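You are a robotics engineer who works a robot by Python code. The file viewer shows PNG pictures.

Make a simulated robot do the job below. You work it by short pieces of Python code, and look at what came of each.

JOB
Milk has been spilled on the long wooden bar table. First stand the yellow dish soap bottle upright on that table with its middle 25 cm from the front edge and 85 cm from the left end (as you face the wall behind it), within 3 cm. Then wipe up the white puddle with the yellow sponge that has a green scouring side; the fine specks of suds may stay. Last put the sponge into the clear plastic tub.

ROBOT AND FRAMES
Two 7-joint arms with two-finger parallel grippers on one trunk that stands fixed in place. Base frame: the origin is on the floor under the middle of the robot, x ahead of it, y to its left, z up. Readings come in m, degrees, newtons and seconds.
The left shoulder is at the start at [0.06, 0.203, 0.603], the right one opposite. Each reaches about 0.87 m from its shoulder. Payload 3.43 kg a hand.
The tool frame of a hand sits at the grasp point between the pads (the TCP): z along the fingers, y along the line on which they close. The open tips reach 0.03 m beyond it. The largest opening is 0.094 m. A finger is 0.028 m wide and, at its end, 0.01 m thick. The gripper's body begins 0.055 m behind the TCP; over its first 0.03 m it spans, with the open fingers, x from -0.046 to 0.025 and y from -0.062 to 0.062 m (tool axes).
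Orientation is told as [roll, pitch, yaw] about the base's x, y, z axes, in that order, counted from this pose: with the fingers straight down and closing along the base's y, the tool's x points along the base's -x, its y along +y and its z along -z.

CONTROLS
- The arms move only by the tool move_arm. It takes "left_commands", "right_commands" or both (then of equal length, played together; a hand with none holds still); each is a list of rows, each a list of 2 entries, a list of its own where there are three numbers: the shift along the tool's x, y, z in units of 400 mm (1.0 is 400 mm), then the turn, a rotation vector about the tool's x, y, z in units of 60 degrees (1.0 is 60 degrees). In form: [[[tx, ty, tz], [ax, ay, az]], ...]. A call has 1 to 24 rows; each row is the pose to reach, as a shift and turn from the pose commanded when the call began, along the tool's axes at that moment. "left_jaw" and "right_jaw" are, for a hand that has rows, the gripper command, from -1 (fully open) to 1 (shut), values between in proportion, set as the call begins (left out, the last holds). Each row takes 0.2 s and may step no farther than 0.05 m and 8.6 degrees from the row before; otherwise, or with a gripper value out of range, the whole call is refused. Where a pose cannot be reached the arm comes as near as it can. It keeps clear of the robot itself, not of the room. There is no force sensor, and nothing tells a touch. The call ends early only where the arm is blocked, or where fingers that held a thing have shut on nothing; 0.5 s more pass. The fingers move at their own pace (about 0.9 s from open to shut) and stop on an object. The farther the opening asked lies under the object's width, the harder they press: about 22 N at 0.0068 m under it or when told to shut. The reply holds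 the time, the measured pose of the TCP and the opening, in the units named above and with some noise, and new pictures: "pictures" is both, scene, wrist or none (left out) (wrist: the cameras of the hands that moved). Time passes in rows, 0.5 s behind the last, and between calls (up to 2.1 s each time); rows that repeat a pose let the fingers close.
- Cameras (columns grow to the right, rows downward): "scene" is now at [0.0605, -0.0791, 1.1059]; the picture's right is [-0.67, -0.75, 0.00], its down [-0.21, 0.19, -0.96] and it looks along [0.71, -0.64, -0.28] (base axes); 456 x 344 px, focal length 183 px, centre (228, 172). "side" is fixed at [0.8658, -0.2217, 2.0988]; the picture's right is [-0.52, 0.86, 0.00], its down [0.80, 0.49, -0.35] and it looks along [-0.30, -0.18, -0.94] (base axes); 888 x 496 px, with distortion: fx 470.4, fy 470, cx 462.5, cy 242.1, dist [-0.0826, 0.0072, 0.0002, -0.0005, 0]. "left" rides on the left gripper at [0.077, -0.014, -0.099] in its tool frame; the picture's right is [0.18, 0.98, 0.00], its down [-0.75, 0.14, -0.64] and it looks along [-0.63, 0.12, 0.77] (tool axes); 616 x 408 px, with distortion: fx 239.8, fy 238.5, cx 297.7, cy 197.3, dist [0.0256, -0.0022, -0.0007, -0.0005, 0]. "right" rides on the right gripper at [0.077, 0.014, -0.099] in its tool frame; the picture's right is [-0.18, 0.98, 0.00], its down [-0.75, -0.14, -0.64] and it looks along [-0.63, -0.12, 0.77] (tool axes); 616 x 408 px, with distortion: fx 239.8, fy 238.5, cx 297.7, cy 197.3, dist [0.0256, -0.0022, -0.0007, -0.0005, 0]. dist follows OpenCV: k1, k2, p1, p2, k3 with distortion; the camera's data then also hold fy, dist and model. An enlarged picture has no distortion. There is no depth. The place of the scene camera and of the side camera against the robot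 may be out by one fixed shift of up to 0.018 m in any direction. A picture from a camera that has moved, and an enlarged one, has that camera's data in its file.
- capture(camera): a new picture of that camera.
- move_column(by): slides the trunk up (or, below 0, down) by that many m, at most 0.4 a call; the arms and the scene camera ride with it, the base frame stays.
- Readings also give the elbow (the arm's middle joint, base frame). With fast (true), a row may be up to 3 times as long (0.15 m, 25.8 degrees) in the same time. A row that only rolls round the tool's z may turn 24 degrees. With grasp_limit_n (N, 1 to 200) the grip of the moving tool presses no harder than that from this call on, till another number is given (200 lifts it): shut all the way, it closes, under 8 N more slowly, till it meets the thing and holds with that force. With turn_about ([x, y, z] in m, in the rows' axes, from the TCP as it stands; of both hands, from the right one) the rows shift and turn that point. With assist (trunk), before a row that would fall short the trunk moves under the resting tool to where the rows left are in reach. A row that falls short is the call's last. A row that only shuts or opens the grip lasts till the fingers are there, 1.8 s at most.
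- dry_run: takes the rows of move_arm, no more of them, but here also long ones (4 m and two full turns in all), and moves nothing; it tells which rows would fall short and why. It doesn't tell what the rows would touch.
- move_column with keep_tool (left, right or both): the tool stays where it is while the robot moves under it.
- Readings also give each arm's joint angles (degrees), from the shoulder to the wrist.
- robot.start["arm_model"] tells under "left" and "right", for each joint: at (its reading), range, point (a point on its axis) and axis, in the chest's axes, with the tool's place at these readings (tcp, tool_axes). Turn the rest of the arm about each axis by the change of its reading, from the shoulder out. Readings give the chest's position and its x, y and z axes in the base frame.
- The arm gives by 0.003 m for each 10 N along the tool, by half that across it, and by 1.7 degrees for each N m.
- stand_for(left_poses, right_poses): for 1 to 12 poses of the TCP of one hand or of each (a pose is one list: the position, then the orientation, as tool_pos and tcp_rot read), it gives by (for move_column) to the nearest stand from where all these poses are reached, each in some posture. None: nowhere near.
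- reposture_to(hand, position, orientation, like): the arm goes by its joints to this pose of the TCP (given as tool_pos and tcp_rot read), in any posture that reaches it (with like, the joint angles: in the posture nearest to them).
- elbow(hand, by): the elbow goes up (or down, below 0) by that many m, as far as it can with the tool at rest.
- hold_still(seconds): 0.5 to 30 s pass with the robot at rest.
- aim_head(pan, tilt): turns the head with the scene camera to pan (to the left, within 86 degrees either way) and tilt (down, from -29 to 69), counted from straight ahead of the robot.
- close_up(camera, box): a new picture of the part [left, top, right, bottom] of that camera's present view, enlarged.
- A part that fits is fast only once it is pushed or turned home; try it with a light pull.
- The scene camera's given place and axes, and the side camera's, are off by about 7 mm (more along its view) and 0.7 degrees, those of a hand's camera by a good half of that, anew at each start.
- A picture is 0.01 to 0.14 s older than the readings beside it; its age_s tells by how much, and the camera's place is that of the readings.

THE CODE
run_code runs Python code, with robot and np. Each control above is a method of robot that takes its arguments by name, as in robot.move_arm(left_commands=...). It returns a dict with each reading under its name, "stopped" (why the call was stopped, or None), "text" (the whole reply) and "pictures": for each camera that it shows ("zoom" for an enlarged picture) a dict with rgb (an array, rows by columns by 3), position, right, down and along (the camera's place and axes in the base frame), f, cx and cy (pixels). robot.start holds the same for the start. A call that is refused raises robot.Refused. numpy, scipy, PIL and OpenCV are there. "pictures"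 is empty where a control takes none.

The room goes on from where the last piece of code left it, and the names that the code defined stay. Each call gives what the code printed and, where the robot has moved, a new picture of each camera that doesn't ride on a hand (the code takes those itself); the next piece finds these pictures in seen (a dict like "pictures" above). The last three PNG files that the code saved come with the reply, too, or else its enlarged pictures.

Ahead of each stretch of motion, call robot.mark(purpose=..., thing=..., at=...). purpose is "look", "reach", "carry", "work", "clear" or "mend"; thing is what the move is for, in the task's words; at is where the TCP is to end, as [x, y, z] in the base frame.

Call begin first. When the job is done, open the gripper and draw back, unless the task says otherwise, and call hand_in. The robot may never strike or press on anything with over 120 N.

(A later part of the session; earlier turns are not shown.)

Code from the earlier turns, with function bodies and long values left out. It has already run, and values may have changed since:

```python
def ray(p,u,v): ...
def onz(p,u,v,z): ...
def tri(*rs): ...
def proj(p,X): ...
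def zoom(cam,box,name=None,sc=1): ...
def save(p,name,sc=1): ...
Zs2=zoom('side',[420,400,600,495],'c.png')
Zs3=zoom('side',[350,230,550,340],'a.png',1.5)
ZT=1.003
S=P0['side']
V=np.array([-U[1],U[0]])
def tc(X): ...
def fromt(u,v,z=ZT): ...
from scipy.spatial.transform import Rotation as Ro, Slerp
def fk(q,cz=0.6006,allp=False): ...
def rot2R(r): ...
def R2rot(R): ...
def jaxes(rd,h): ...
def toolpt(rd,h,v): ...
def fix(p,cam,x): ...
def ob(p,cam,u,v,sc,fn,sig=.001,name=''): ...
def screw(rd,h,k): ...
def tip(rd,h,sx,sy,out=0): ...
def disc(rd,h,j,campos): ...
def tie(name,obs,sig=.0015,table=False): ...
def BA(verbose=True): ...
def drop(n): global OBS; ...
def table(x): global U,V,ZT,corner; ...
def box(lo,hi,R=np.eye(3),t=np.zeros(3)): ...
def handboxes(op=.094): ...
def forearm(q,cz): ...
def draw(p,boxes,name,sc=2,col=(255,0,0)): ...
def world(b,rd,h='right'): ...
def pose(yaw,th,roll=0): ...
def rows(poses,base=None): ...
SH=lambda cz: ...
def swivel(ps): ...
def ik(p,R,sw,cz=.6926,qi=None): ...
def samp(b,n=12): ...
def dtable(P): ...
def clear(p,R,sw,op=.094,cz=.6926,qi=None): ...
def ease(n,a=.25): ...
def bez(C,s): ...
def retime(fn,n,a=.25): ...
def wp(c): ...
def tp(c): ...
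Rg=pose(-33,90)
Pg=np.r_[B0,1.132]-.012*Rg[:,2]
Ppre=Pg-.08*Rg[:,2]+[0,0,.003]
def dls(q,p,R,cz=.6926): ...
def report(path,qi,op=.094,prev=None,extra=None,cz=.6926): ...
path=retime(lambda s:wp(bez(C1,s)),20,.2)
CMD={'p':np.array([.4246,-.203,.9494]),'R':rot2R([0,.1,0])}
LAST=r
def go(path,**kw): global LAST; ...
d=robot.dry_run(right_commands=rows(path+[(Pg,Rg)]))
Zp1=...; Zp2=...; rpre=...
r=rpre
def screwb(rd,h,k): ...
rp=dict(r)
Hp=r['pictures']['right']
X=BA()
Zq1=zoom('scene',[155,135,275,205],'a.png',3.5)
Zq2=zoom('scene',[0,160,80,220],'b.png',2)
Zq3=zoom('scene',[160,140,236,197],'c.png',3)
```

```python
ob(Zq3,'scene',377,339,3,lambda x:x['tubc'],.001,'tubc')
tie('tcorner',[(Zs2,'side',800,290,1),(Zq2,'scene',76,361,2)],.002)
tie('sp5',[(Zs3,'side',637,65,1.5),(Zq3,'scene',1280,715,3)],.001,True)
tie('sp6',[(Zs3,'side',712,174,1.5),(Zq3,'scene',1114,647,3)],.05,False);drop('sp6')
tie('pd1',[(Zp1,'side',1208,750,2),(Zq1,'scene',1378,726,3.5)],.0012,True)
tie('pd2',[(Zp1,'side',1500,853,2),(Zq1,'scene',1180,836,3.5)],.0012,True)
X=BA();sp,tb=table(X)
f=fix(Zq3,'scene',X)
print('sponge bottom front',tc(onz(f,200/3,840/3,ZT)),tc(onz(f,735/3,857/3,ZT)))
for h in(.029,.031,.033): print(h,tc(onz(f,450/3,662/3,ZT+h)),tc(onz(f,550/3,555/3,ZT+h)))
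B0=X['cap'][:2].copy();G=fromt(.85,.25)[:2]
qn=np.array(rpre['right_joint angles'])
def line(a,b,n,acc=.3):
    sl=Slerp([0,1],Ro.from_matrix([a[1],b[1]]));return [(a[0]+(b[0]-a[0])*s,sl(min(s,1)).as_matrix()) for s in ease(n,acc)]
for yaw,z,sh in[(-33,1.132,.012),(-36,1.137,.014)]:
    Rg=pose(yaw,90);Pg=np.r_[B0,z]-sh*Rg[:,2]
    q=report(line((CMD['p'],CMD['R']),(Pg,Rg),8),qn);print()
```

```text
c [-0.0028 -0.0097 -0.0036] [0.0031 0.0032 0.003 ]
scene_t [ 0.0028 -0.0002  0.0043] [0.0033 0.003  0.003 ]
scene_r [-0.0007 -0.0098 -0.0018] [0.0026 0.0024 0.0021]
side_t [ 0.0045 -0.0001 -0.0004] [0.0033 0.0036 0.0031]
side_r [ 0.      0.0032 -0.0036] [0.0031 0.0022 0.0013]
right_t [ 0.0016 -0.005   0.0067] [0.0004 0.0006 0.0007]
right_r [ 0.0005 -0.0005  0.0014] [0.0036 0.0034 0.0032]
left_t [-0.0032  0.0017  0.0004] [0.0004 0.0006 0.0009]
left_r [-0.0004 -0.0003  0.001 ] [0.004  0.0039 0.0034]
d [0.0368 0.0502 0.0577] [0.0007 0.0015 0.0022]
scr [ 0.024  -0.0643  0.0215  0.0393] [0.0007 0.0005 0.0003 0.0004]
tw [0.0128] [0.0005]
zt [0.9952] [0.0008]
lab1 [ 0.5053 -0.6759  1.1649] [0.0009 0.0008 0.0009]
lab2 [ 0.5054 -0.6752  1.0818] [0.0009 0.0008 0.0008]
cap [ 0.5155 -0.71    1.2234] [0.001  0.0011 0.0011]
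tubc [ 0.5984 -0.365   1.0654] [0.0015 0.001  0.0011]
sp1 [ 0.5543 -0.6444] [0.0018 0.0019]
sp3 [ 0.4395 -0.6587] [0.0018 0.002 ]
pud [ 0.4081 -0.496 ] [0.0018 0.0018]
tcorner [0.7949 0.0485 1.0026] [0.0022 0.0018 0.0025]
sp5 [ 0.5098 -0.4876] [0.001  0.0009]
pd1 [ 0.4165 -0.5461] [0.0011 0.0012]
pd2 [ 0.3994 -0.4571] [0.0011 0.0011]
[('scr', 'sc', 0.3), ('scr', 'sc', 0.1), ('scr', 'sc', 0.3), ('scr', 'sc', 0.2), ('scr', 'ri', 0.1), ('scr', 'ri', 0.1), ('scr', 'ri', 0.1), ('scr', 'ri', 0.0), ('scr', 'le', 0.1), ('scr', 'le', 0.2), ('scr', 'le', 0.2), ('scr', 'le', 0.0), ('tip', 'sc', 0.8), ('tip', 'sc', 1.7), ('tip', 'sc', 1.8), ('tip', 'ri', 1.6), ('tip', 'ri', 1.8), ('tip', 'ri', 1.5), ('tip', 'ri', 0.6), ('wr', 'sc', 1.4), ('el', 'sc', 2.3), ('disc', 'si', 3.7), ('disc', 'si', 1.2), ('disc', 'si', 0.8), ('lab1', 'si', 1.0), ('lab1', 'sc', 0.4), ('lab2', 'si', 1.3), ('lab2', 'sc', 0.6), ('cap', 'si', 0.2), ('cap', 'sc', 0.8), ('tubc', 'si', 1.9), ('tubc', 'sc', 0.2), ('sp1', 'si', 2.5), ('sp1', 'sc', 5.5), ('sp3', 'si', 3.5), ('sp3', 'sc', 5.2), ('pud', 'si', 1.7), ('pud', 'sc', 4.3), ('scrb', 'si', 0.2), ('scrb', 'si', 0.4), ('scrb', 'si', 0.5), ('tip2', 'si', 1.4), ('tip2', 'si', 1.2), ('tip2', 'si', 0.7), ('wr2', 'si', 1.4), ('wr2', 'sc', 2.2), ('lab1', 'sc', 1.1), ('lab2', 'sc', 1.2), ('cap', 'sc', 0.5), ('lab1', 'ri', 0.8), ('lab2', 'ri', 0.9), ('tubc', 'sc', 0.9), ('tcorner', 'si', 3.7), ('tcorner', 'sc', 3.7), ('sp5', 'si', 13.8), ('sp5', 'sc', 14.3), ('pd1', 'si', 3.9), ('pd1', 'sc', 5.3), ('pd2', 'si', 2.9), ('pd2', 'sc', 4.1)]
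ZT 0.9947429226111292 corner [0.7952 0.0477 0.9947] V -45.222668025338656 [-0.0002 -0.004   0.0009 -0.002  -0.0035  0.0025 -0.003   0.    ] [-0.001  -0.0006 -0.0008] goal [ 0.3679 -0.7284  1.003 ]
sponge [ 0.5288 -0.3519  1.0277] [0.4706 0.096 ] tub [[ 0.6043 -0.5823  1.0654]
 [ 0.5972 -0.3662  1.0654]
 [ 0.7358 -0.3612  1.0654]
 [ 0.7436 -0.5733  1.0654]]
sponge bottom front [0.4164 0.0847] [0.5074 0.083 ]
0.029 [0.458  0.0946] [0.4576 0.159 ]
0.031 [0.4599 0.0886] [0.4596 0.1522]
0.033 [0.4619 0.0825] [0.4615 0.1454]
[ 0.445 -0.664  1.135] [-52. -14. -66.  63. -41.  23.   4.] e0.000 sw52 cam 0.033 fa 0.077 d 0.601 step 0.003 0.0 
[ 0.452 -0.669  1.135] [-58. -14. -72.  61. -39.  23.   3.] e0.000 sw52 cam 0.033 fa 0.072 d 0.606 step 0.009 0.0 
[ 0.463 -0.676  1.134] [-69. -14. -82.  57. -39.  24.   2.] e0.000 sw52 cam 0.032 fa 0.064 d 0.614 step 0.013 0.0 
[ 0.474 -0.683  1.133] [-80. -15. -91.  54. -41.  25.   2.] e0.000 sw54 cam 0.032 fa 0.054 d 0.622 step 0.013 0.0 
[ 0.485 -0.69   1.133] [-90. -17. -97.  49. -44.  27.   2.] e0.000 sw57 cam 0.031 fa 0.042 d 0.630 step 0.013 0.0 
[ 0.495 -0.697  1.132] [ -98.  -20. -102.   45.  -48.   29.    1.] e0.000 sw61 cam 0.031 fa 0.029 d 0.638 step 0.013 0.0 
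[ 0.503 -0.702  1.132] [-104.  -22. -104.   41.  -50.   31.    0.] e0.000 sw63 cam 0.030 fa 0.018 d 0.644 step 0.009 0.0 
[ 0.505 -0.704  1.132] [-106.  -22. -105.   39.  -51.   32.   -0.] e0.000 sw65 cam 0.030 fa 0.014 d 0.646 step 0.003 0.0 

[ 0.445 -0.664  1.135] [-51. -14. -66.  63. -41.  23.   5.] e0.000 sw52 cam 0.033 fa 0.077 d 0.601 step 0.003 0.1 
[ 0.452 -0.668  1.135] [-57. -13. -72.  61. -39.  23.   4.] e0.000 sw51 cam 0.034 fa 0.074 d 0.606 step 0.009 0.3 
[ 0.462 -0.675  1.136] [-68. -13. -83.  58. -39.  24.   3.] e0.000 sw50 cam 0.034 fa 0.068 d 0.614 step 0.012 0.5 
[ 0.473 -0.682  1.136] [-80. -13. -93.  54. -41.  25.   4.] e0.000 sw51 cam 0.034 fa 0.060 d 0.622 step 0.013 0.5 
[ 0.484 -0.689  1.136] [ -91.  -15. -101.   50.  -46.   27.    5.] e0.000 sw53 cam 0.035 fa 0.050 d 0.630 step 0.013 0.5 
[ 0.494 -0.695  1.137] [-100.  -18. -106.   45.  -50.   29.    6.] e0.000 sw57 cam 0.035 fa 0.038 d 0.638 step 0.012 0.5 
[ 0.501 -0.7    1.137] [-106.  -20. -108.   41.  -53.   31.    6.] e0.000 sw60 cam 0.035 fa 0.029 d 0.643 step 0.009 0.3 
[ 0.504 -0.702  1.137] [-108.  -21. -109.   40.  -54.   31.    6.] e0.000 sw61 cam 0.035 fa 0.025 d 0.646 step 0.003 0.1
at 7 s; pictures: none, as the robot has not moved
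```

```python
drop('sp5');X=BA();sp,tb=table(X)
f=fix(Zq3,'scene',X)
print('sponge bottom front',tc(onz(f,200/3,840/3,ZT)),tc(onz(f,735/3,857/3,ZT)))
for h in(.029,.031,.033): print(h,tc(onz(f,450/3,662/3,ZT+h)),tc(onz(f,550/3,555/3,ZT+h)))
```

```text
c [-0.0015 -0.0071  0.0007] [0.0031 0.0032 0.003 ]
scene_t [ 0.0027 -0.001   0.0051] [0.0033 0.003  0.003 ]
scene_r [-0.0094 -0.0022 -0.0104] [0.0026 0.0024 0.0021]
side_t [ 0.0059 -0.0002 -0.0008] [0.0033 0.0036 0.0031]
side_r [-0.0008  0.0008 -0.0026] [0.0031 0.0022 0.0013]
right_t [ 0.0016 -0.0051  0.0065] [0.0004 0.0006 0.0007]
right_r [ 0.0006 -0.0012  0.0004] [0.0036 0.0034 0.0032]
left_t [-0.0033  0.0017  0.0002] [0.0004 0.0006 0.0009]
left_r [-0.0004 -0.0003  0.001 ] [0.004  0.0039 0.0034]
d [0.0362 0.0466 0.0547] [0.0007 0.0015 0.0022]
scr [ 0.024  -0.0644  0.0216  0.0394] [0.0007 0.0005 0.0003 0.0004]
tw [0.0129] [0.0005]
zt [1.0001] [0.0009]
lab1 [ 0.5054 -0.6763  1.1647] [0.0009 0.0008 0.0009]
lab2 [ 0.5052 -0.6761  1.0815] [0.0009 0.0008 0.0008]
cap [ 0.5158 -0.7104  1.2233] [0.001  0.0011 0.0011]
tubc [ 0.5986 -0.3656  1.0633] [0.0015 0.001  0.0011]
sp1 [ 0.5546 -0.6438] [0.0018 0.0019]
sp3 [ 0.4398 -0.6579] [0.0018 0.002 ]
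pud [ 0.4087 -0.4949] [0.0018 0.0018]
tcorner [0.7976 0.0499 0.9972] [0.0022 0.0018 0.0025]
pd1 [ 0.4162 -0.545 ] [0.0011 0.0012]
pd2 [ 0.3993 -0.4559] [0.0011 0.0011]
[('scr', 'sc', 0.1), ('scr', 'sc', 0.4), ('scr', 'sc', 0.1), ('scr', 'sc', 0.1), ('scr', 'ri', 0.1), ('scr', 'ri', 0.1), ('scr', 'ri', 0.1), ('scr', 'ri', 0.1), ('scr', 'le', 0.1), ('scr', 'le', 0.2), ('scr', 'le', 0.2), ('scr', 'le', 0.0), ('tip', 'sc', 1.3), ('tip', 'sc', 0.6), ('tip', 'sc', 1.4), ('tip', 'ri', 1.6), ('tip', 'ri', 1.7), ('tip', 'ri', 1.5), ('tip', 'ri', 0.8), ('wr', 'sc', 0.7), ('el', 'sc', 1.9), ('disc', 'si', 0.8), ('disc', 'si', 1.0), ('disc', 'si', 0.5), ('lab1', 'si', 0.4), ('lab1', 'sc', 0.4), ('lab2', 'si', 0.1), ('lab2', 'sc', 0.3), ('cap', 'si', 0.3), ('cap', 'sc', 0.5), ('tubc', 'si', 0.0), ('tubc', 'sc', 0.2), ('sp1', 'si', 0.2), ('sp1', 'sc', 0.7), ('sp3', 'si', 0.8), ('sp3', 'sc', 0.7), ('pud', 'si', 0.7), ('pud', 'sc', 0.7), ('scrb', 'si', 0.3), ('scrb', 'si', 0.4), ('scrb', 'si', 0.3), ('tip2', 'si', 1.3), ('tip2', 'si', 0.7), ('tip2', 'si', 0.6), ('wr2', 'si', 0.7), ('wr2', 'sc', 0.7), ('lab1', 'sc', 0.3), ('lab2', 'sc', 0.2), ('cap', 'sc', 0.4), ('lab1', 'ri', 0.7), ('lab2', 'ri', 0.3), ('tubc', 'sc', 0.1), ('tcorner', 'si', 0.9), ('tcorner', 'sc', 0.9), ('pd1', 'si', 0.8), ('pd1', 'sc', 0.7), ('pd2', 'si', 0.2), ('pd2', 'sc', 0.4)]
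ZT 0.9995957349852964 corner [0.7981 0.0495 0.9996] V -45.22383085520994 [-0.0002 -0.004   0.0009 -0.002  -0.0035  0.0025 -0.003   0.    ] [-0.0011 -0.0007 -0.0008] goal [ 0.3708 -0.7266  1.003 ]
sponge [ 0.5317 -0.3498  1.0326] [0.4703 0.0958] tub [[ 0.6052 -0.5826  1.0633]
 [ 0.5982 -0.365   1.0633]
 [ 0.7377 -0.3601  1.0633]
 [ 0.7455 -0.5737  1.0633]]
sponge bottom front [0.4276 0.0678] [0.5153 0.0682]
0.029 [0.4682 0.076 ] [0.4686 0.1365]
0.031 [0.4701 0.0701] [0.4704 0.13  ]
0.033 [0.4719 0.0643] [0.4723 0.1234]
at 7 s; pictures: none, as the robot has not moved
```

```python
B0=X['cap'][:2].copy();G=fromt(.85,.25)[:2];YV=-45.2
ZG=1.136;YG=-35;YP=-48
Rg=pose(YG,90);Pg=np.r_[B0,ZG]-.012*Rg[:,2]
Rp=pose(YP,90);Pp=np.r_[G,ZG]-.012*Rp[:,2]
pa=line((CMD['p'],CMD['R']),(Pg,Rg),7)
q=report(pa,qn);print()
C2=[np.r_[Pg,YG,90],np.r_[Pg+np.r_[-.012*V,.028],YG-1,90],np.r_[Pp+[0,0,.035],YP,90],np.r_[Pp,YP,90]]
pb=retime(lambda s:tp(bez(C2,s)),13,.3)
q=report(pb,q,prev=pa[-1]);print()
SP=fromt(.471,.096,ZT);TH=50
Rs=pose(YV+90,TH);Ps=fromt(.471+.022,.096,ZT+.038)
def dcyl(p,R,c=G,op=.094):
    P=np.concatenate([samp(b) for b in handboxes(op).values()])@R.T+p
    return np.hypot(*(P[:,:2]-c).T).min()
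TBP=np.concatenate([np.linspace(tb[i],tb[(i+1)%4],60) for i in range(4)])
def drim(p,R,op=.094):
    L=(TBP-p)@R;out={}
    for k,b in handboxes(op).items():
        out[k]=np.linalg.norm(np.maximum(0,np.maximum(b.min(0)-L,L-b.max(0))),axis=1).min()
    k=min(out,key=out.get);return k,round(float(out[k]),4)
Wp=Pp-.205*Rp[:,2];Ws=Ps-.205*Rs[:,2]
Wsp=Ws+[0,0,.004]
C3=[np.r_[Wp,YP,90],np.r_[Wp-.16*Rp[:,2]+[0,0,.02],YP,90],np.r_[fromt(.80,-.16,1.19),YP+10,85],np.r_[fromt(.66,0.0,1.19),YV+80,70],np.r_[Wsp,YV+90,61]]
pc=retime(lambda s:wp(bez(C3,s)),20,.2)
q=report(pc,q,prev=pb[-1],extra=lambda p,R,q:(round(dcyl(p,R),3),drim(p,R)));print()
q=report(line(pc[-1],(Ps,Rs),4),q,prev=pc[-1],extra=lambda p,R,q:drim(p,R))
print(robot.dry_run(right_commands=rows(pa[2::4]+pb[::3]+pc[1::2]+[(Ps,Rs)]))['text'])
```

```text
[ 0.446 -0.664  1.135] [-52. -14. -66.  63. -40.  23.   4.] e0.000 sw52 cam 0.028 fa 0.073 d 0.602 step 0.004 0.1 
[ 0.455 -0.67   1.135] [-61. -13. -75.  60. -39.  23.   3.] e0.000 sw51 cam 0.029 fa 0.067 d 0.609 step 0.011 0.3 
[ 0.468 -0.679  1.135] [-75. -13. -88.  56. -39.  24.   3.] e0.000 sw51 cam 0.029 fa 0.059 d 0.618 step 0.015 0.4 
[ 0.48  -0.687  1.136] [-87. -15. -98.  51. -43.  26.   4.] e0.000 sw53 cam 0.029 fa 0.048 d 0.627 step 0.015 0.4 
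[ 0.493 -0.695  1.136] [ -98.  -18. -104.   46.  -49.   29.    4.] e0.000 sw57 cam 0.029 fa 0.034 d 0.637 step 0.015 0.4 
[ 0.502 -0.701  1.136] [-106.  -21. -107.   41.  -52.   31.    3.] e0.000 sw61 cam 0.029 fa 0.021 d 0.645 step 0.011 0.3 
[ 0.506 -0.704  1.136] [-109.  -22. -108.   38.  -53.   32.    3.] e0.000 sw63 cam 0.029 fa 0.015 d 0.648 step 0.004 0.1 

[ 0.505 -0.703  1.139] [-109.  -22. -108.   38.  -54.   32.    3.] e0.000 sw63 cam 0.032 fa 0.017 d 0.648 step 0.003 0.1 
[ 0.5   -0.702  1.144] [-109.  -21. -109.   37.  -54.   33.    3.] e0.000 sw63 cam 0.037 fa 0.022 d 0.649 step 0.007 0.5 
[ 0.489 -0.702  1.149] [-107.  -20. -108.   38.  -53.   33.    4.] e0.000 sw61 cam 0.043 fa 0.032 d 0.648 step 0.012 1.0 
[ 0.474 -0.703  1.154] [-102.  -17. -107.   41.  -51.   32.    5.] e0.000 sw58 cam 0.048 fa 0.045 d 0.644 step 0.016 1.4 
[ 0.458 -0.704  1.157] [ -95.  -15. -105.   44.  -47.   31.    6.] e0.000 sw54 cam 0.051 fa 0.058 d 0.640 step 0.017 1.5 
[ 0.441 -0.706  1.159] [ -86.  -12. -102.   47.  -43.   29.    6.] e0.000 sw50 cam 0.053 fa 0.069 d 0.635 step 0.017 1.5 
[ 0.424 -0.708  1.16 ] [-75. -10. -96.  50. -38.  27.   5.] e0.000 sw45 cam 0.053 fa 0.080 d 0.630 step 0.017 1.5 
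[ 0.408 -0.711  1.159] [-59.  -8. -86.  53. -32.  25.   3.] e0.000 sw40 cam 0.052 fa 0.089 d 0.624 step 0.017 1.5 
[ 0.391 -0.713  1.157] [-41.  -8. -69.  56. -33.  24.   5.] e0.000 sw39 cam 0.050 fa 0.093 d 0.618 step 0.017 1.5 
[ 0.376 -0.716  1.152] [-31. -10. -59.  59. -39.  24.  10.] e0.000 sw42 cam 0.045 fa 0.092 d 0.610 step 0.016 1.3 
[ 0.367 -0.717  1.145] [-25. -11. -53.  62. -43.  23.  13.] e0.000 sw43 cam 0.039 fa 0.089 d 0.603 step 0.012 0.8 
[ 0.363 -0.718  1.139] [-22. -12. -50.  64. -46.  21.  16.] e0.000 sw43 cam 0.032 fa 0.086 d 0.597 step 0.007 0.3 
[ 0.363 -0.718  1.136] [-21. -13. -49.  65. -46.  21.  16.] e0.000 sw43 cam 0.029 fa 0.084 d 0.595 step 0.003 0.0 

[ 0.358 -0.713  1.137] [-18. -14. -46.  67. -49.  21.  18.] e0.000 sw44 cam 0.030 fa 0.086 d 0.591 step 0.007 0.0 (np.float64(0.047), ('f1', 0.2232))
[ 0.347 -0.7    1.139] [-13. -16. -38.  70. -54.  22.  22.] e0.000 sw47 cam 0.033 fa 0.093 d 0.582 step 0.017 0.1 (np.float64(0.047), ('f1', 0.2267))
[ 0.332 -0.678  1.143] [ -7. -20. -30.  74. -58.  25.  25.] e0.000 sw51 cam 0.037 fa 0.106 d 0.570 step 0.027 0.5 (np.float64(0.053), ('f1', 0.2328))
[ 0.317 -0.645  1.148] [ -5. -25. -22.  79. -61.  29.  27.] e0.000 sw57 cam 0.043 fa 0.125 d 0.556 step 0.037 2.0 (np.float64(0.071), ('f1', 0.2392))
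[ 0.317 -0.605  1.151] [ -6. -28. -17.  82. -60.  33.  24.] e0.000 sw63 cam 0.049 fa 0.146 d 0.546 step 0.040 4.6 (np.float64(0.09), ('f1', 0.2383))
[ 0.332 -0.568  1.152] [-10. -29. -15.  83. -56.  37.  21.] e0.000 sw67 cam 0.055 fa 0.160 d 0.544 step 0.040 6.5 (np.float64(0.103), ('f1', 0.2258))
[ 0.354 -0.537  1.151] [-15. -28. -14.  82. -52.  40.  17.] e0.000 sw70 cam 0.059 fa 0.167 d 0.545 step 0.038 6.9 (np.float64(0.124), ('f1', 0.2082))
[ 0.376 -0.508  1.148] [-21. -27. -16.  81. -48.  42.  12.] e0.000 sw71 cam 0.061 fa 0.164 d 0.548 step 0.036 6.9 (np.float64(0.153), ('f1', 0.1901))
[ 0.397 -0.482  1.145] [-27. -26. -18.  80. -43.  44.   8.] e0.000 sw72 cam 0.062 fa 0.156 d 0.553 step 0.035 6.9 (np.float64(0.185), ('f1', 0.1729))
[ 0.418 -0.456  1.14 ] [-33. -24. -21.  78. -37.  45.   3.] e0.000 sw72 cam 0.061 fa 0.146 d 0.558 step 0.033 6.9 (np.float64(0.213), ('f1', 0.1574))
[ 0.437 -0.433  1.136] [-39. -22. -25.  76. -32.  47.  -3.] e0.000 sw72 cam 0.059 fa 0.136 d 0.565 step 0.031 6.9 (np.float64(0.232), ('f1', 0.1437))
[ 0.454 -0.411  1.13 ] [-46. -20. -31.  74. -25.  50. -10.] e0.000 sw71 cam 0.057 fa 0.125 d 0.572 step 0.028 6.9 (np.float64(0.246), ('f2', 0.1261))
[ 0.469 -0.391  1.124] [-53. -18. -38.  71. -18.  53. -16.] e0.000 sw69 cam 0.055 fa 0.115 d 0.581 step 0.026 6.9 (np.float64(0.261), ('f2', 0.1036))
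[ 0.482 -0.373  1.118] [-61. -16. -47.  67. -10.  57. -24.] e0.000 sw66 cam 0.053 fa 0.106 d 0.590 step 0.023 6.9 (np.float64(0.266), ('f2', 0.0832))
[ 0.494 -0.358  1.11 ] [-70. -13. -59.  63.  -1.  61. -32.] e0.000 sw61 cam 0.051 fa 0.099 d 0.601 step 0.020 6.9 (np.float64(0.249), ('f2', 0.0644))
[ 0.504 -0.347  1.102] [-88.  -9. -82.  58.   9.  68. -40.] e0.000 sw54 cam 0.048 fa 0.092 d 0.613 step 0.017 6.9 (np.float64(0.232), ('f2', 0.047))
[ 0.514 -0.342  1.093] [-111.  -14.  -99.   52.    4.   74.  -41.] e0.000 sw60 cam 0.044 fa 0.069 d 0.626 step 0.014 6.3 (np.float64(0.216), ('f2', 0.0313))
[ 0.522 -0.343  1.084] [-122.  -19. -103.   45.   -2.   80.  -40.] e0.000 sw67 cam 0.041 fa 0.045 d 0.637 step 0.011 4.6 (np.float64(0.205), ('f2', 0.0189))
[ 0.528 -0.347  1.078] [-129.  -22. -105.   40.   -7.   86.  -41.] e0.012 sw73 cam 0.038 fa 0.026 d 0.646 step 0.010 2.9 (np.float64(0.197), ('f2', 0.0096))
[ 0.532 -0.35   1.074] [-129.  -25. -101.   37.  -13.   88.  -40.] e0.059 sw78 cam 0.036 fa 0.009 d 0.650 step 0.006 1.2 (np.float64(0.192), ('f2', 0.005))

[ 0.529 -0.353  1.068] [-129.  -26.  -99.   37.  -17.   90.  -39.] e0.050 sw81 cam 0.035 fa 0.007 d 0.650 step 0.007 1.8 ('f2', 0.0049)
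[ 0.524 -0.358  1.056] [-129.  -26.  -98.   37.  -19.   93.  -39.] e0.036 sw81 f1 0.028 fa 0.007 d 0.649 step 0.015 3.7 ('f2', 0.0165)
[ 0.518 -0.363  1.043] [-129.  -26.  -98.   38.  -21.   95.  -39.] e0.021 sw81 f1 0.014 fa 0.007 d 0.648 step 0.015 3.7 ('f2', 0.0305)
[ 0.516 -0.366  1.038] [-129.  -26.  -97.   39.  -22.   96.  -39.] e0.013 sw81 f1 0.008 fa 0.007 d 0.647 step 0.007 1.8 ('f2', 0.0368)
every row is in reach
at 7 s; pictures: scene, side
```

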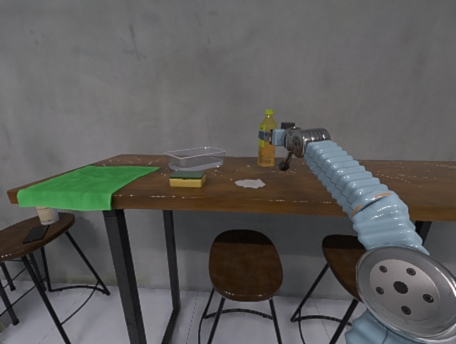

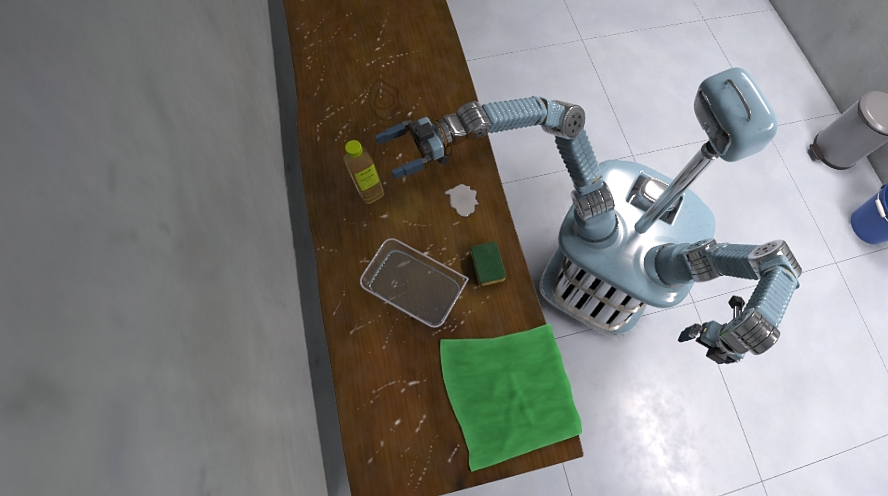

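```python
def simelbow(q,p,R,by):
    q,_=dls(q,p,R);z0=fk(q,.6926,True)[2][3][2]
    for i in range(600):
        pp,RR,ps=fk(q,.6926,True)
        if abs(ps[3][2]-z0)>=abs(by):break
        a=jaxes({'right_joint angles':q},'right');J=np.r_[np.cross(a,pp-ps).T,a.T];n=np.linalg.svd(J)[2][-1]
        dz=sum(n[j]*np.cross(a[j],ps[3]-ps[j])[2] for j in range(3));q,_=dls(q+n*np.sign(dz*by)*1.,p,R)
    return q
def sim(path,q):
    m=9;em=0
    for p,R in path:
        q,e=dls(q,p,R);m=min(m,dtable(samp(forearm(q,.6926),40)));em=max(em,e)
    return q,'%s sw%.0f fa%.3f e%.3f'%(q.round(0),swivel(fk(q,.6926,True)[2]),m,em)
for by in(.01,.015,.018,.02,.022,.025,.03,.04):
    q=simelbow(qn,CMD['p'],CMD['R'],by);print(by,q.round(0),round(swivel(fk(q,.6926,True)[2])))
    for pp_ in(pa,pb,pc):
        q,t=sim(pp_,q);print('    ',t)
```

```text
0.01 [-41. -11. -62.  64. -25.  21.  -5.] 45
     [-112.  -19. -119.   38.  -43.   30.   -1.] sw55 fa0.021 e0.000
     [ -76.   10. -139.   65.   45.   21.  -46.] sw5 fa0.022 e0.000
     [-16.  24. -73.  36.  76. 103. -64.] sw-16 fa0.065 e0.295
0.015 [-35.  -9. -59.  64. -15.  20. -11.] 40
     [-114.  -18. -125.   38.  -37.   29.   -3.] sw51 fa0.024 e0.000
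     [ -83.    9. -143.   65.   39.   19.  -43.] sw7 fa0.025 e0.000
     [-16.  24. -73.  36.  76. 103. -64.] sw-16 fa0.065 e0.295
0.018 [-29.  -8. -57.  64.  -9.  20. -16.] 37
     [-114.  -18. -126.   38.  -36.   29.   -3.] sw50 fa0.024 e0.000
     [ -85.    8. -145.   65.   38.   19.  -42.] sw8 fa0.025 e0.000
     [-16.  24. -73.  36.  76. 103. -64.] sw-16 fa0.065 e0.295
0.02 [-25.  -7. -54.  64.  -4.  19. -19.] 35
     [  4.  20. -65.  38.  59.  33. -43.] sw-14 fa0.030 e0.000
     [ -68.   11. -134.   65.   52.   22.  -50.] sw1 fa0.031 e0.000
     [-16.  24. -73.  36.  76. 103. -64.] sw-16 fa0.065 e0.295
0.022 [-19.  -6. -50.  64.   1.  19. -23.] 33
     [  6.  19. -60.  38.  54.  32. -42.] sw-10 fa0.032 e0.000
     [ -74.   10. -137.   65.   47.   21.  -47.] sw3 fa0.033 e0.000
     [-16.  24. -73.  36.  76. 103. -64.] sw-16 fa0.065 e0.295
0.025 [ -6.  -5. -40.  64.   9.  20. -28.] 30
     [ 11.  17. -47.  38.  43.  30. -38.] sw-1 fa0.033 e0.000
     [ -8. -10. -43.  65. -32.  18.   7.] sw36 fa0.034 e0.000
     [-14.  21. -62.  36.  68. 100. -63.] sw-7 fa0.066 e0.000
0.03 [ 37.  -4.  -3.  64.  24.  21. -38.] 23
     [ 34.  14.  -4.  38.  11.  27. -25.] sw20 fa0.033 e0.000
     [ 34.  -7. -12.  65.   1.  16. -16.] sw23 fa0.035 e0.000
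     [  8.  16. -14.  36.  41.  93. -57.] sw22 fa0.061 e0.000
0.04 [123. -12.  62.  64.  64.  30. -60.] 0
     [ 66.  18.  56.  38. -38.  29.  -3.] sw51 fa0.023 e0.269
     [ 97.  -9.  37.  65.  40.  20. -43.] sw7 fa0.025 e0.000
     [ 43.  21.  59.  36.   2.  88. -45.] sw63 fa0.031 e0.000
at 7 s; pictures: none, as the robot has not moved
```

```python
robot.mark(purpose='reach',thing='yellow dish soap bottle',at=[float(a) for a in Pg])
r=robot.elbow(hand='right',by=0.028);print(r['text']);LAST=r
q=np.array(r['right_joint angles'])
for pp_ in(pa,pb,pc):
    q,t=sim(pp_,q);print('    ',t)
```

```text
time: 8.3
left_tool_pos: [0.4248, 0.2012, 0.9778]
left_tcp_rot: [0.0, 0.3, 0.0]
left_opening: 0.0939
left_joint angles: [-29.8, 12.6, -6.9, 59.6, -18.7, 114.8, 16.1]
left_elbow: [0.1583, 0.2675, 1.0218]
right_tool_pos: [0.4409, -0.6618, 1.1358]
right_tcp_rot: [174.4, -89.9, 152.6]
right_opening: 0.0941
right_joint angles: [-16.6, -6.0, -47.9, 63.7, 1.9, 19.5, -23.2]
right_elbow: [0.0567, -0.3459, 1.0072]
trunk travel left (down, up): [-0.25, 0.0]
chest position: [0.001, 0.0002, 0.6941]
chest axes: [[1.0, 0.0, -0.0016], [0.0, 1.0, 0.0009], [0.0016, -0.0009, 1.0]]
head pan, tilt: [-41.8, 16.4]
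     [  7.  19. -57.  38.  52.  32. -41.] sw-8 fa0.032 e0.000
     [ -75.   10. -138.   65.   46.   21.  -47.] sw4 fa0.033 e0.000
     [-16.  24. -73.  36.  76. 103. -64.] sw-16 fa0.065 e0.295
at 8 s; pictures: scene, side
```

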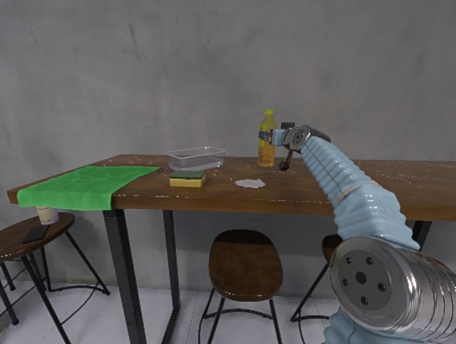

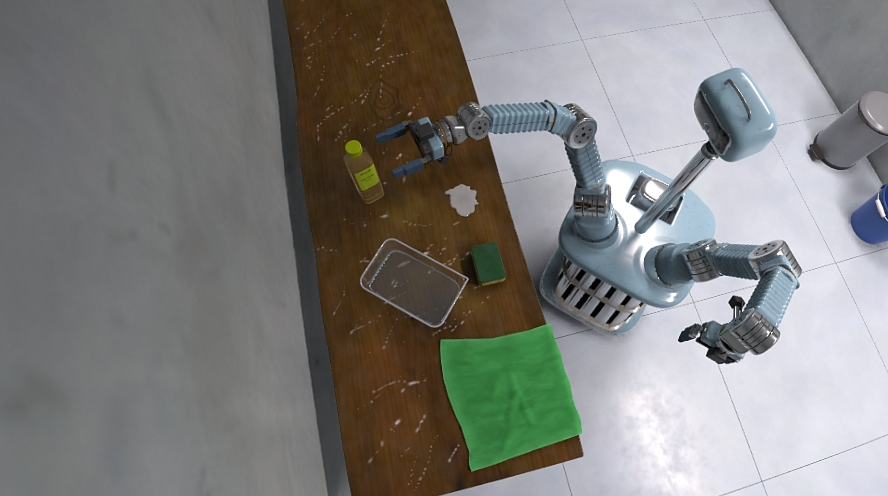

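```python
d=robot.dry_run(right_commands=rows(pa));print(d['text'])
if d['text'].startswith('every row'):
    r=go(pa)
    if r['stopped'] is None and np.linalg.norm(np.array(r['right_tool_pos'])-Pg)<.005:
        r=go([(Pg,Rg)],right_jaw=1,pictures='wrist');rg=r
        save(r['pictures']['right'],'r.png',2)
    Zg1=zoom('side',[330,110,490,220],'a.png',2)
    Zg2=zoom('scene',[235,95,345,178],'b.png',2.5)
```

```text
every row is in reach
stopped None t 10.8 pos [0.5024, -0.7039, 1.1362] err [-0.0036 -0.0004  0.0002] rot err [0.0443 0.195  0.    ] open 0.0941
q [7.3, 18.6, -57.7, 37.8, 51.9, 32.4, -40.5] sw -8 elbow [0.1828, -0.3547, 0.9809] trunk [-0.25, 0.0]
stopped None t 12.0 pos [0.5034, -0.7043, 1.1374] err [-0.0026 -0.0008  0.0014] rot err [-0.1    -0.0023 -0.2   ] open 0.0645
q [6.8, 18.3, -57.6, 38.3, 51.8, 31.8, -40.9] sw -8 elbow [0.1818, -0.3542, 0.98] trunk [-0.25, 0.0]
at 12 s; pictures: scene, side, r.png, a.png, b.png
```

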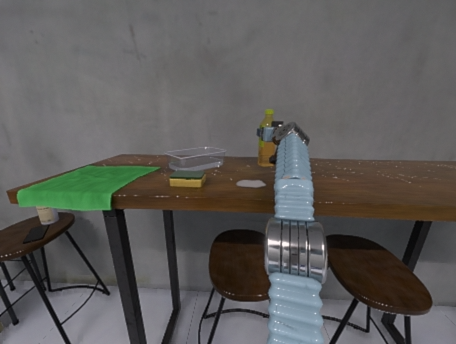

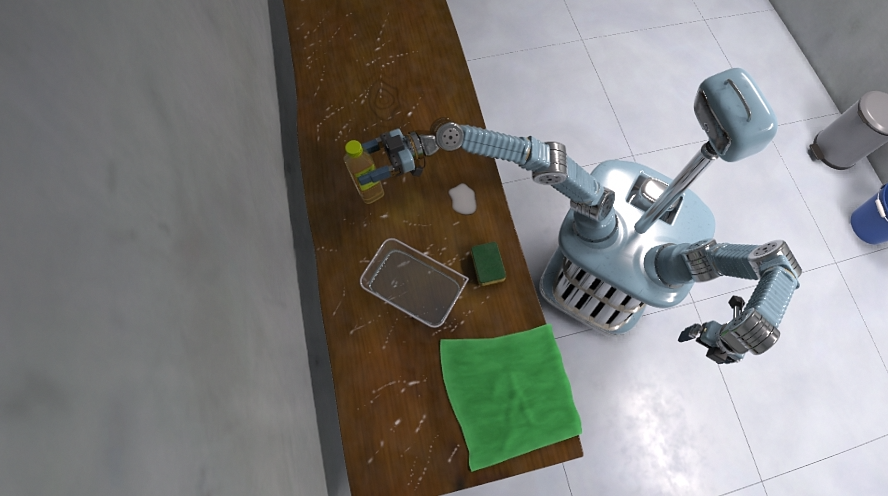

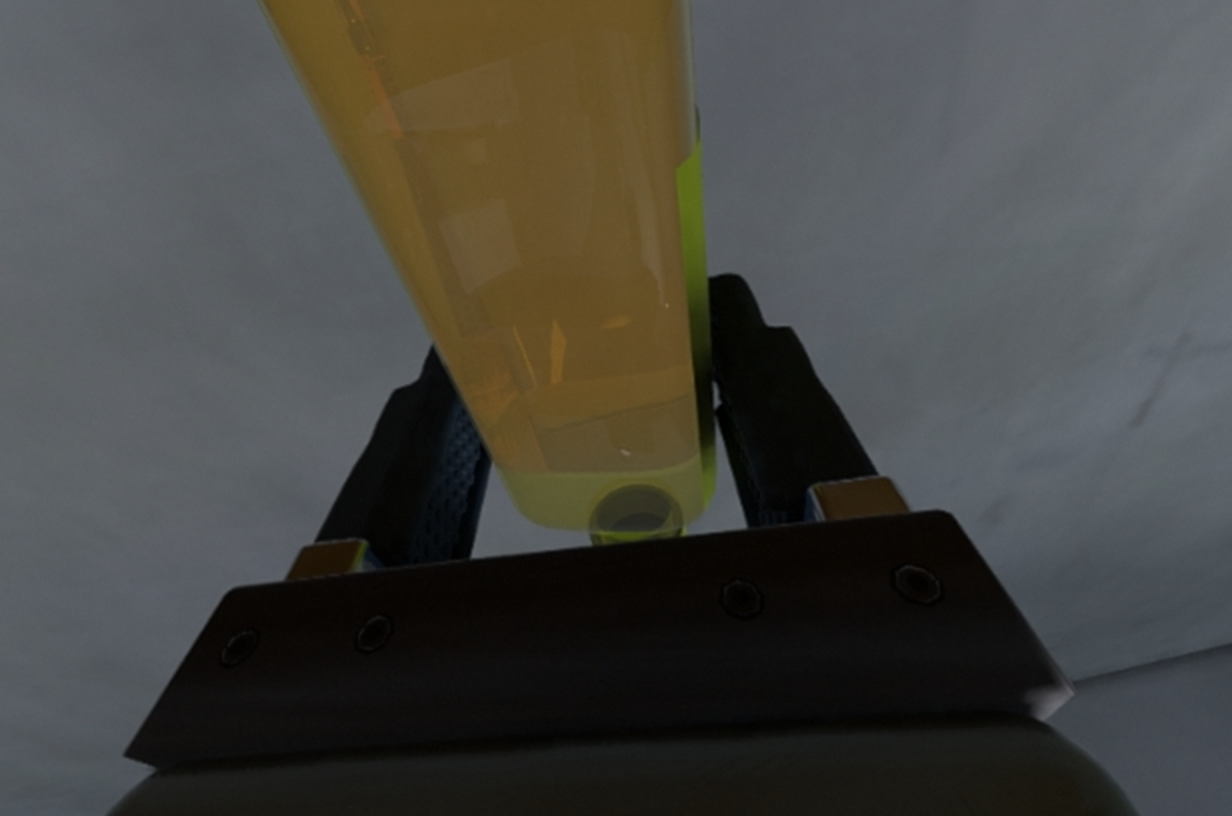

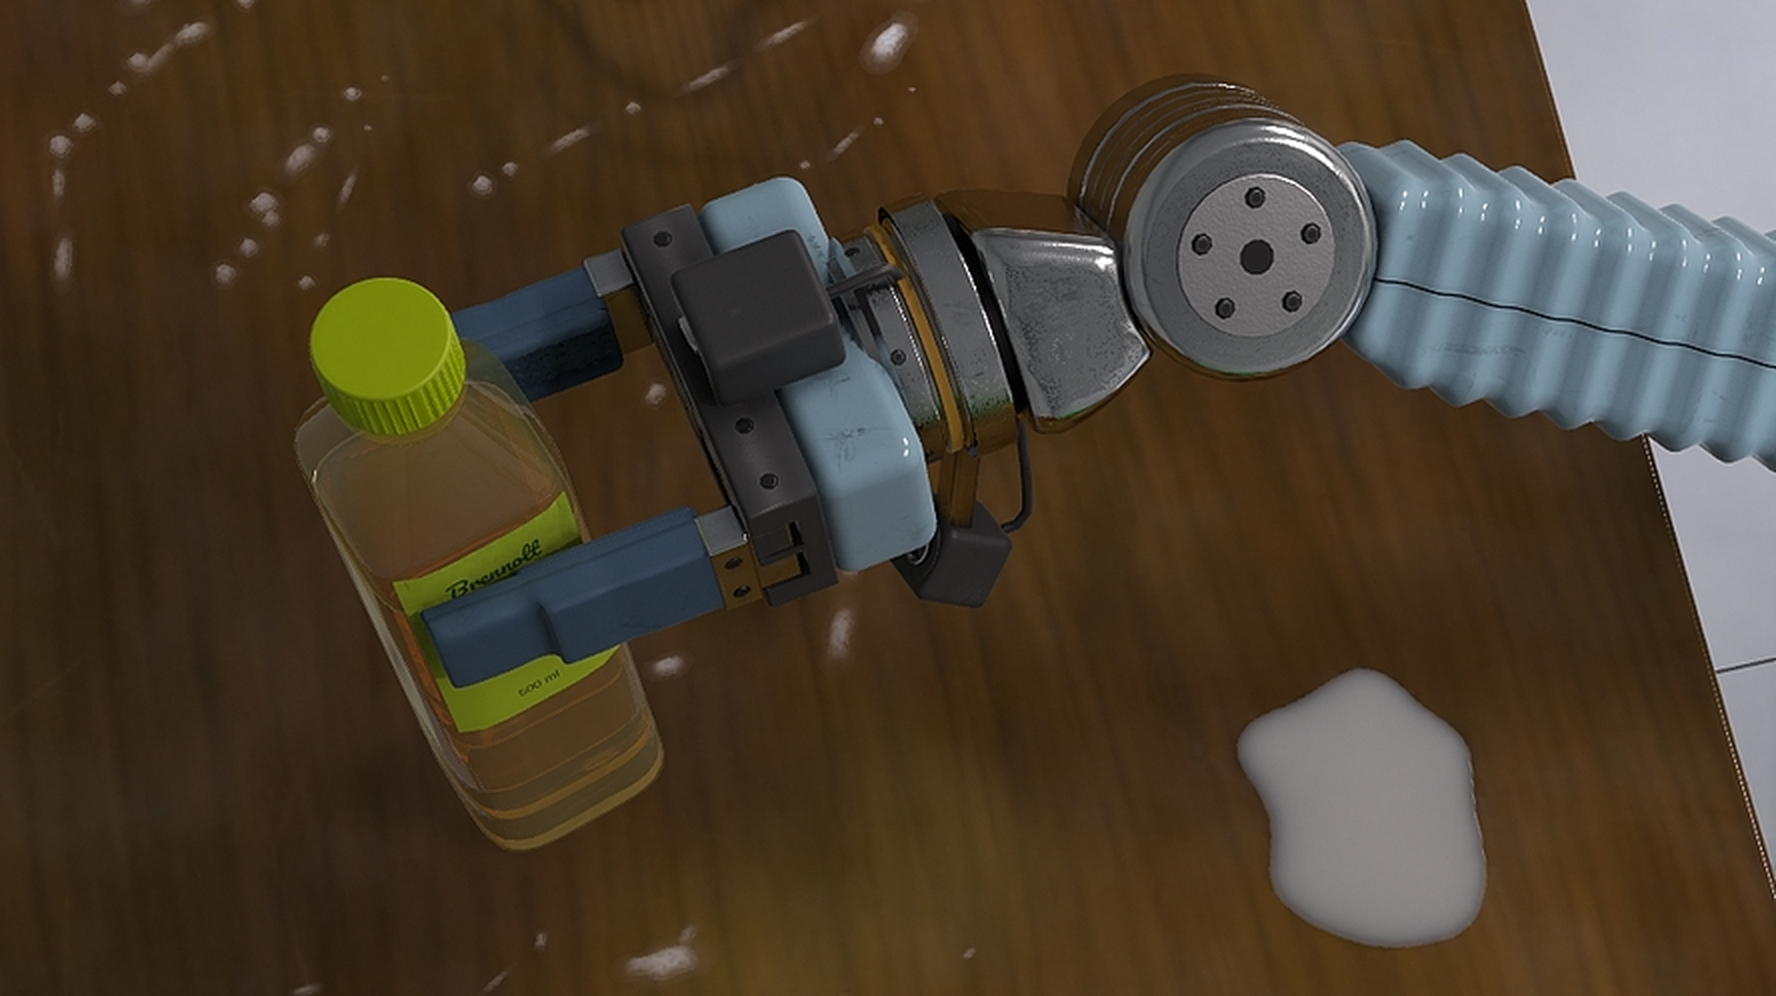

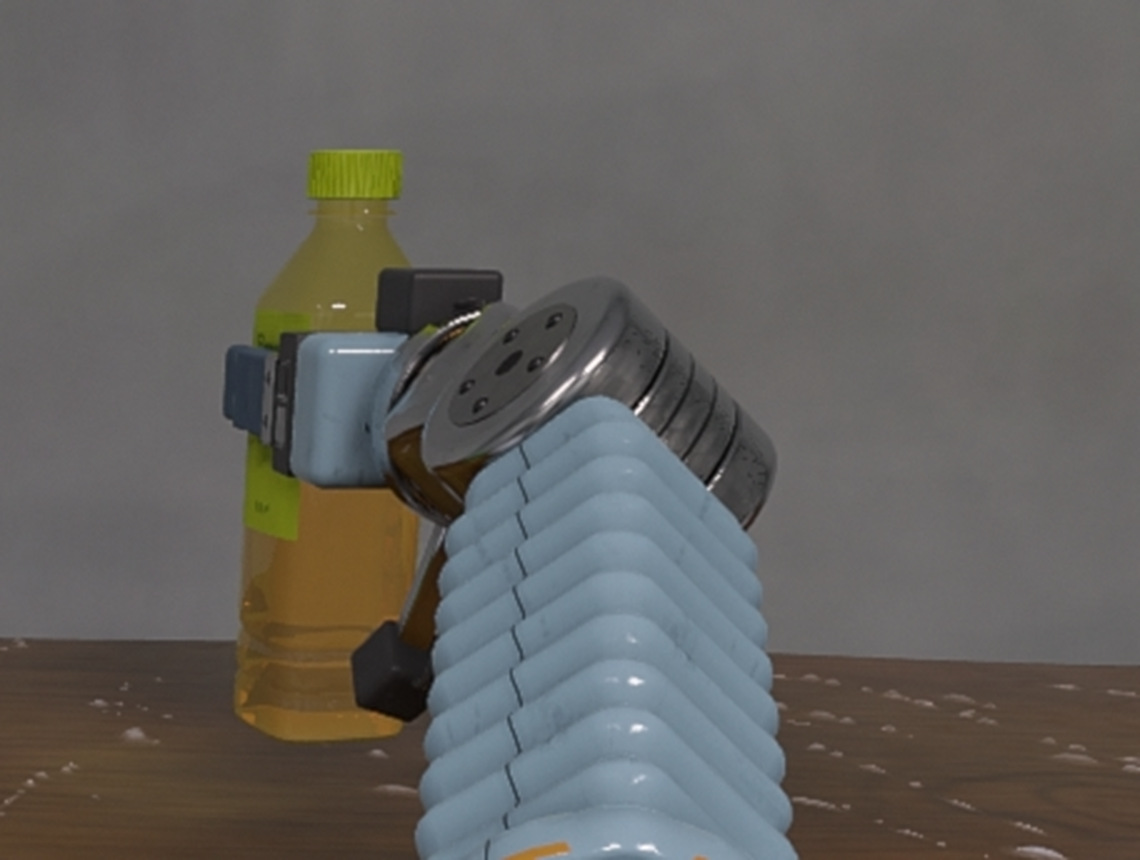

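```python
qn=np.array(rg['right_joint angles'])
def plan(YP,n1=13,n2=20):
    Rp=pose(YP,90);Pp=np.r_[G,ZG]-.0135*Rp[:,2]+[.001,0,0]
    C2=[np.r_[Pg,YG,90],np.r_[Pg+np.r_[-.012*V,.03],YG-1,90],np.r_[Pp+[0,0,.035],YP,90],np.r_[Pp,YP,90]]
    pb=retime(lambda s:tp(bez(C2,s)),n1,.3)
    Wp=Pp-.205*Rp[:,2]
    C3=[np.r_[Wp,YP,90],np.r_[Wp-.16*Rp[:,2]+[0,0,.02],YP,90],np.r_[fromt(.78,-.14,1.19),YP+10,85],np.r_[fromt(.66,0.0,1.19),YV+80,70],np.r_[Wsp,YV+90,61]]
    pc=retime(lambda s:wp(bez(C3,s)),n2,.2)
    return pb,pc
for yp in(-44,-48,-50,-52,-54,-56,-58,-62):
  for m in(1,3):
    q=qn;o=[]
    for pp_ in plan(yp,13*m,20*m):
        q,t=sim(pp_,q);o.append(t)
    print(yp,m,o)
```

```text
-44 1 ['[-14. -11. -48.  64. -18.  19.  -7.] sw38 fa0.033 e0.000', '[-10.  19. -51.  36.  60.  98. -61.] sw1 fa0.066 e0.000']
-44 3 ['[-13. -11. -48.  64. -17.  19.  -8.] sw38 fa0.032 e0.000', '[ -9.  19. -48.  36.  58.  97. -61.] sw3 fa0.066 e0.000']
-48 1 ['[ -75.   10. -138.   66.   46.   21.  -47.] sw4 fa0.033 e0.000', '[-17.  24. -74.  36.  77. 103. -64.] sw-16 fa0.065 e0.255']
-48 3 ['[ -75.   10. -138.   66.   46.   21.  -47.] sw4 fa0.032 e0.000', '[-17.  24. -75.  36.  78. 104. -64.] sw-18 fa0.065 e0.255']
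-50 1 ['[ -76.   10. -138.   66.   39.   18.  -41.] sw4 fa0.033 e0.000', '[-16.  24. -72.  36.  75. 103. -63.] sw-15 fa0.065 e0.246']
-50 3 ['[ -75.   11. -137.   66.   41.   19.  -41.] sw3 fa0.032 e0.000', '[-17.  24. -74.  36.  77. 103. -64.] sw-17 fa0.065 e0.244']
-52 1 ['[ -74.   11. -136.   67.   34.   17.  -35.] sw3 fa0.033 e0.000', '[-16.  23. -71.  36.  74. 102. -63.] sw-14 fa0.066 e0.235']
-52 3 ['[ -73.   11. -135.   67.   36.   17.  -36.] sw2 fa0.032 e0.000', '[-16.  24. -73.  36.  76. 103. -64.] sw-16 fa0.065 e0.231']
-54 1 ['[ -71.   12. -133.   67.   30.   16.  -30.] sw1 fa0.033 e0.000', '[-16.  23. -69.  36.  73. 102. -63.] sw-12 fa0.066 e0.225']
-54 3 ['[ -70.   12. -133.   67.   32.   16.  -31.] sw0 fa0.032 e0.000', '[-16.  24. -72.  36.  75. 103. -63.] sw-15 fa0.065 e0.215']
-56 1 ['[ -66.   14. -130.   67.   27.   15.  -25.] sw-2 fa0.033 e0.000', '[-15.  22. -67.  36.  71. 101. -63.] sw-10 fa0.066 e0.222']
-56 3 ['[ -65.   14. -130.   67.   29.   15.  -26.] sw-3 fa0.032 e0.000', '[-16.  23. -71.  36.  74. 103. -63.] sw-14 fa0.066 e0.200']
-58 1 ['[ -62.   15. -127.   67.   25.   15.  -21.] sw-5 fa0.033 e0.000', '[-15.  22. -66.  36.  70. 101. -63.] sw-10 fa0.066 e0.216']
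-58 3 ['[ -61.   15. -127.   67.   27.   15.  -22.] sw-6 fa0.032 e0.000', '[-16.  23. -70.  36.  74. 102. -63.] sw-13 fa0.066 e0.184']
-62 1 ['[ -53.   19. -124.   67.   24.   15.  -15.] sw-13 fa0.033 e0.000', '[-129.  -25. -103.   37.  -12.   88.  -40.] sw77 fa0.011 e0.170']
-62 3 ['[ -53.   19. -124.   67.   26.   15.  -16.] sw-14 fa0.032 e0.000', '[-15.  22. -67.  36.  71. 102. -63.] sw-11 fa0.066 e0.152']
at 12 s; pictures: none, as the robot has not moved
```

```python
for yp in(-35,-38,-41):
    q=qn;o=[]
    for pp_ in plan(yp):
        q,t=sim(pp_,q);o.append(t)
    print(yp,o)
YP=-38;pb,pc=plan(YP);Pp,Rp=pb[-1]
d=robot.dry_run(right_commands=rows(pb));print(d['text'])
if d['text'].startswith('every row'):
    robot.mark(purpose='carry',thing='yellow dish soap bottle',at=[float(a) for a in Pp])
    r=go(pb,pictures='wrist');rpl=r
    save(r['pictures']['right'],'r.png',2)
    Zh1=zoom('side',[340,70,500,180],'a.png',2)
    Zh2=zoom('scene',[250,100,370,190],'b.png',2.5)
    print('cap expected',proj(fix(Zh1,'side',X),np.r_[G,1.2233])*2,proj(fix(Zh2,'scene',X),np.r_[G,1.2233])*2.5)
```

```text
-35 ['[ -6.  -7. -54.  59.  33.  28. -49.] sw27 fa0.033 e0.000', '[  7.  16. -15.  36.  41.  93. -57.] sw22 fa0.061 e0.000']
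-38 ['[-11.  -9. -53.  61.  17.  24. -37.] sw33 fa0.033 e0.000', '[  2.  17. -24.  36.  46.  94. -58.] sw17 fa0.063 e0.000']
-41 ['[-13. -10. -50.  63.  -1.  21. -23.] sw36 fa0.033 e0.000', '[ -4.  18. -37.  36.  52.  96. -60.] sw10 fa0.065 e0.000']
every row is in reach
stopped None t 14.9 pos [0.3572, -0.7176, 1.1381] err [-0.004   0.0007  0.0021] rot err [ 0.2336 -0.4421  0.3   ] open 0.0622
q [-9.4, -9.2, -51.7, 61.2, 18.4, 24.0, -38.4] sw 33 elbow [0.035, -0.3506, 1.0048] trunk [-0.25, 0.0]
cap expected [[579.9912 246.5895]] [[547.588   88.1156]]
at 15 s; pictures: scene, side, r.png, a.png, b.png
```

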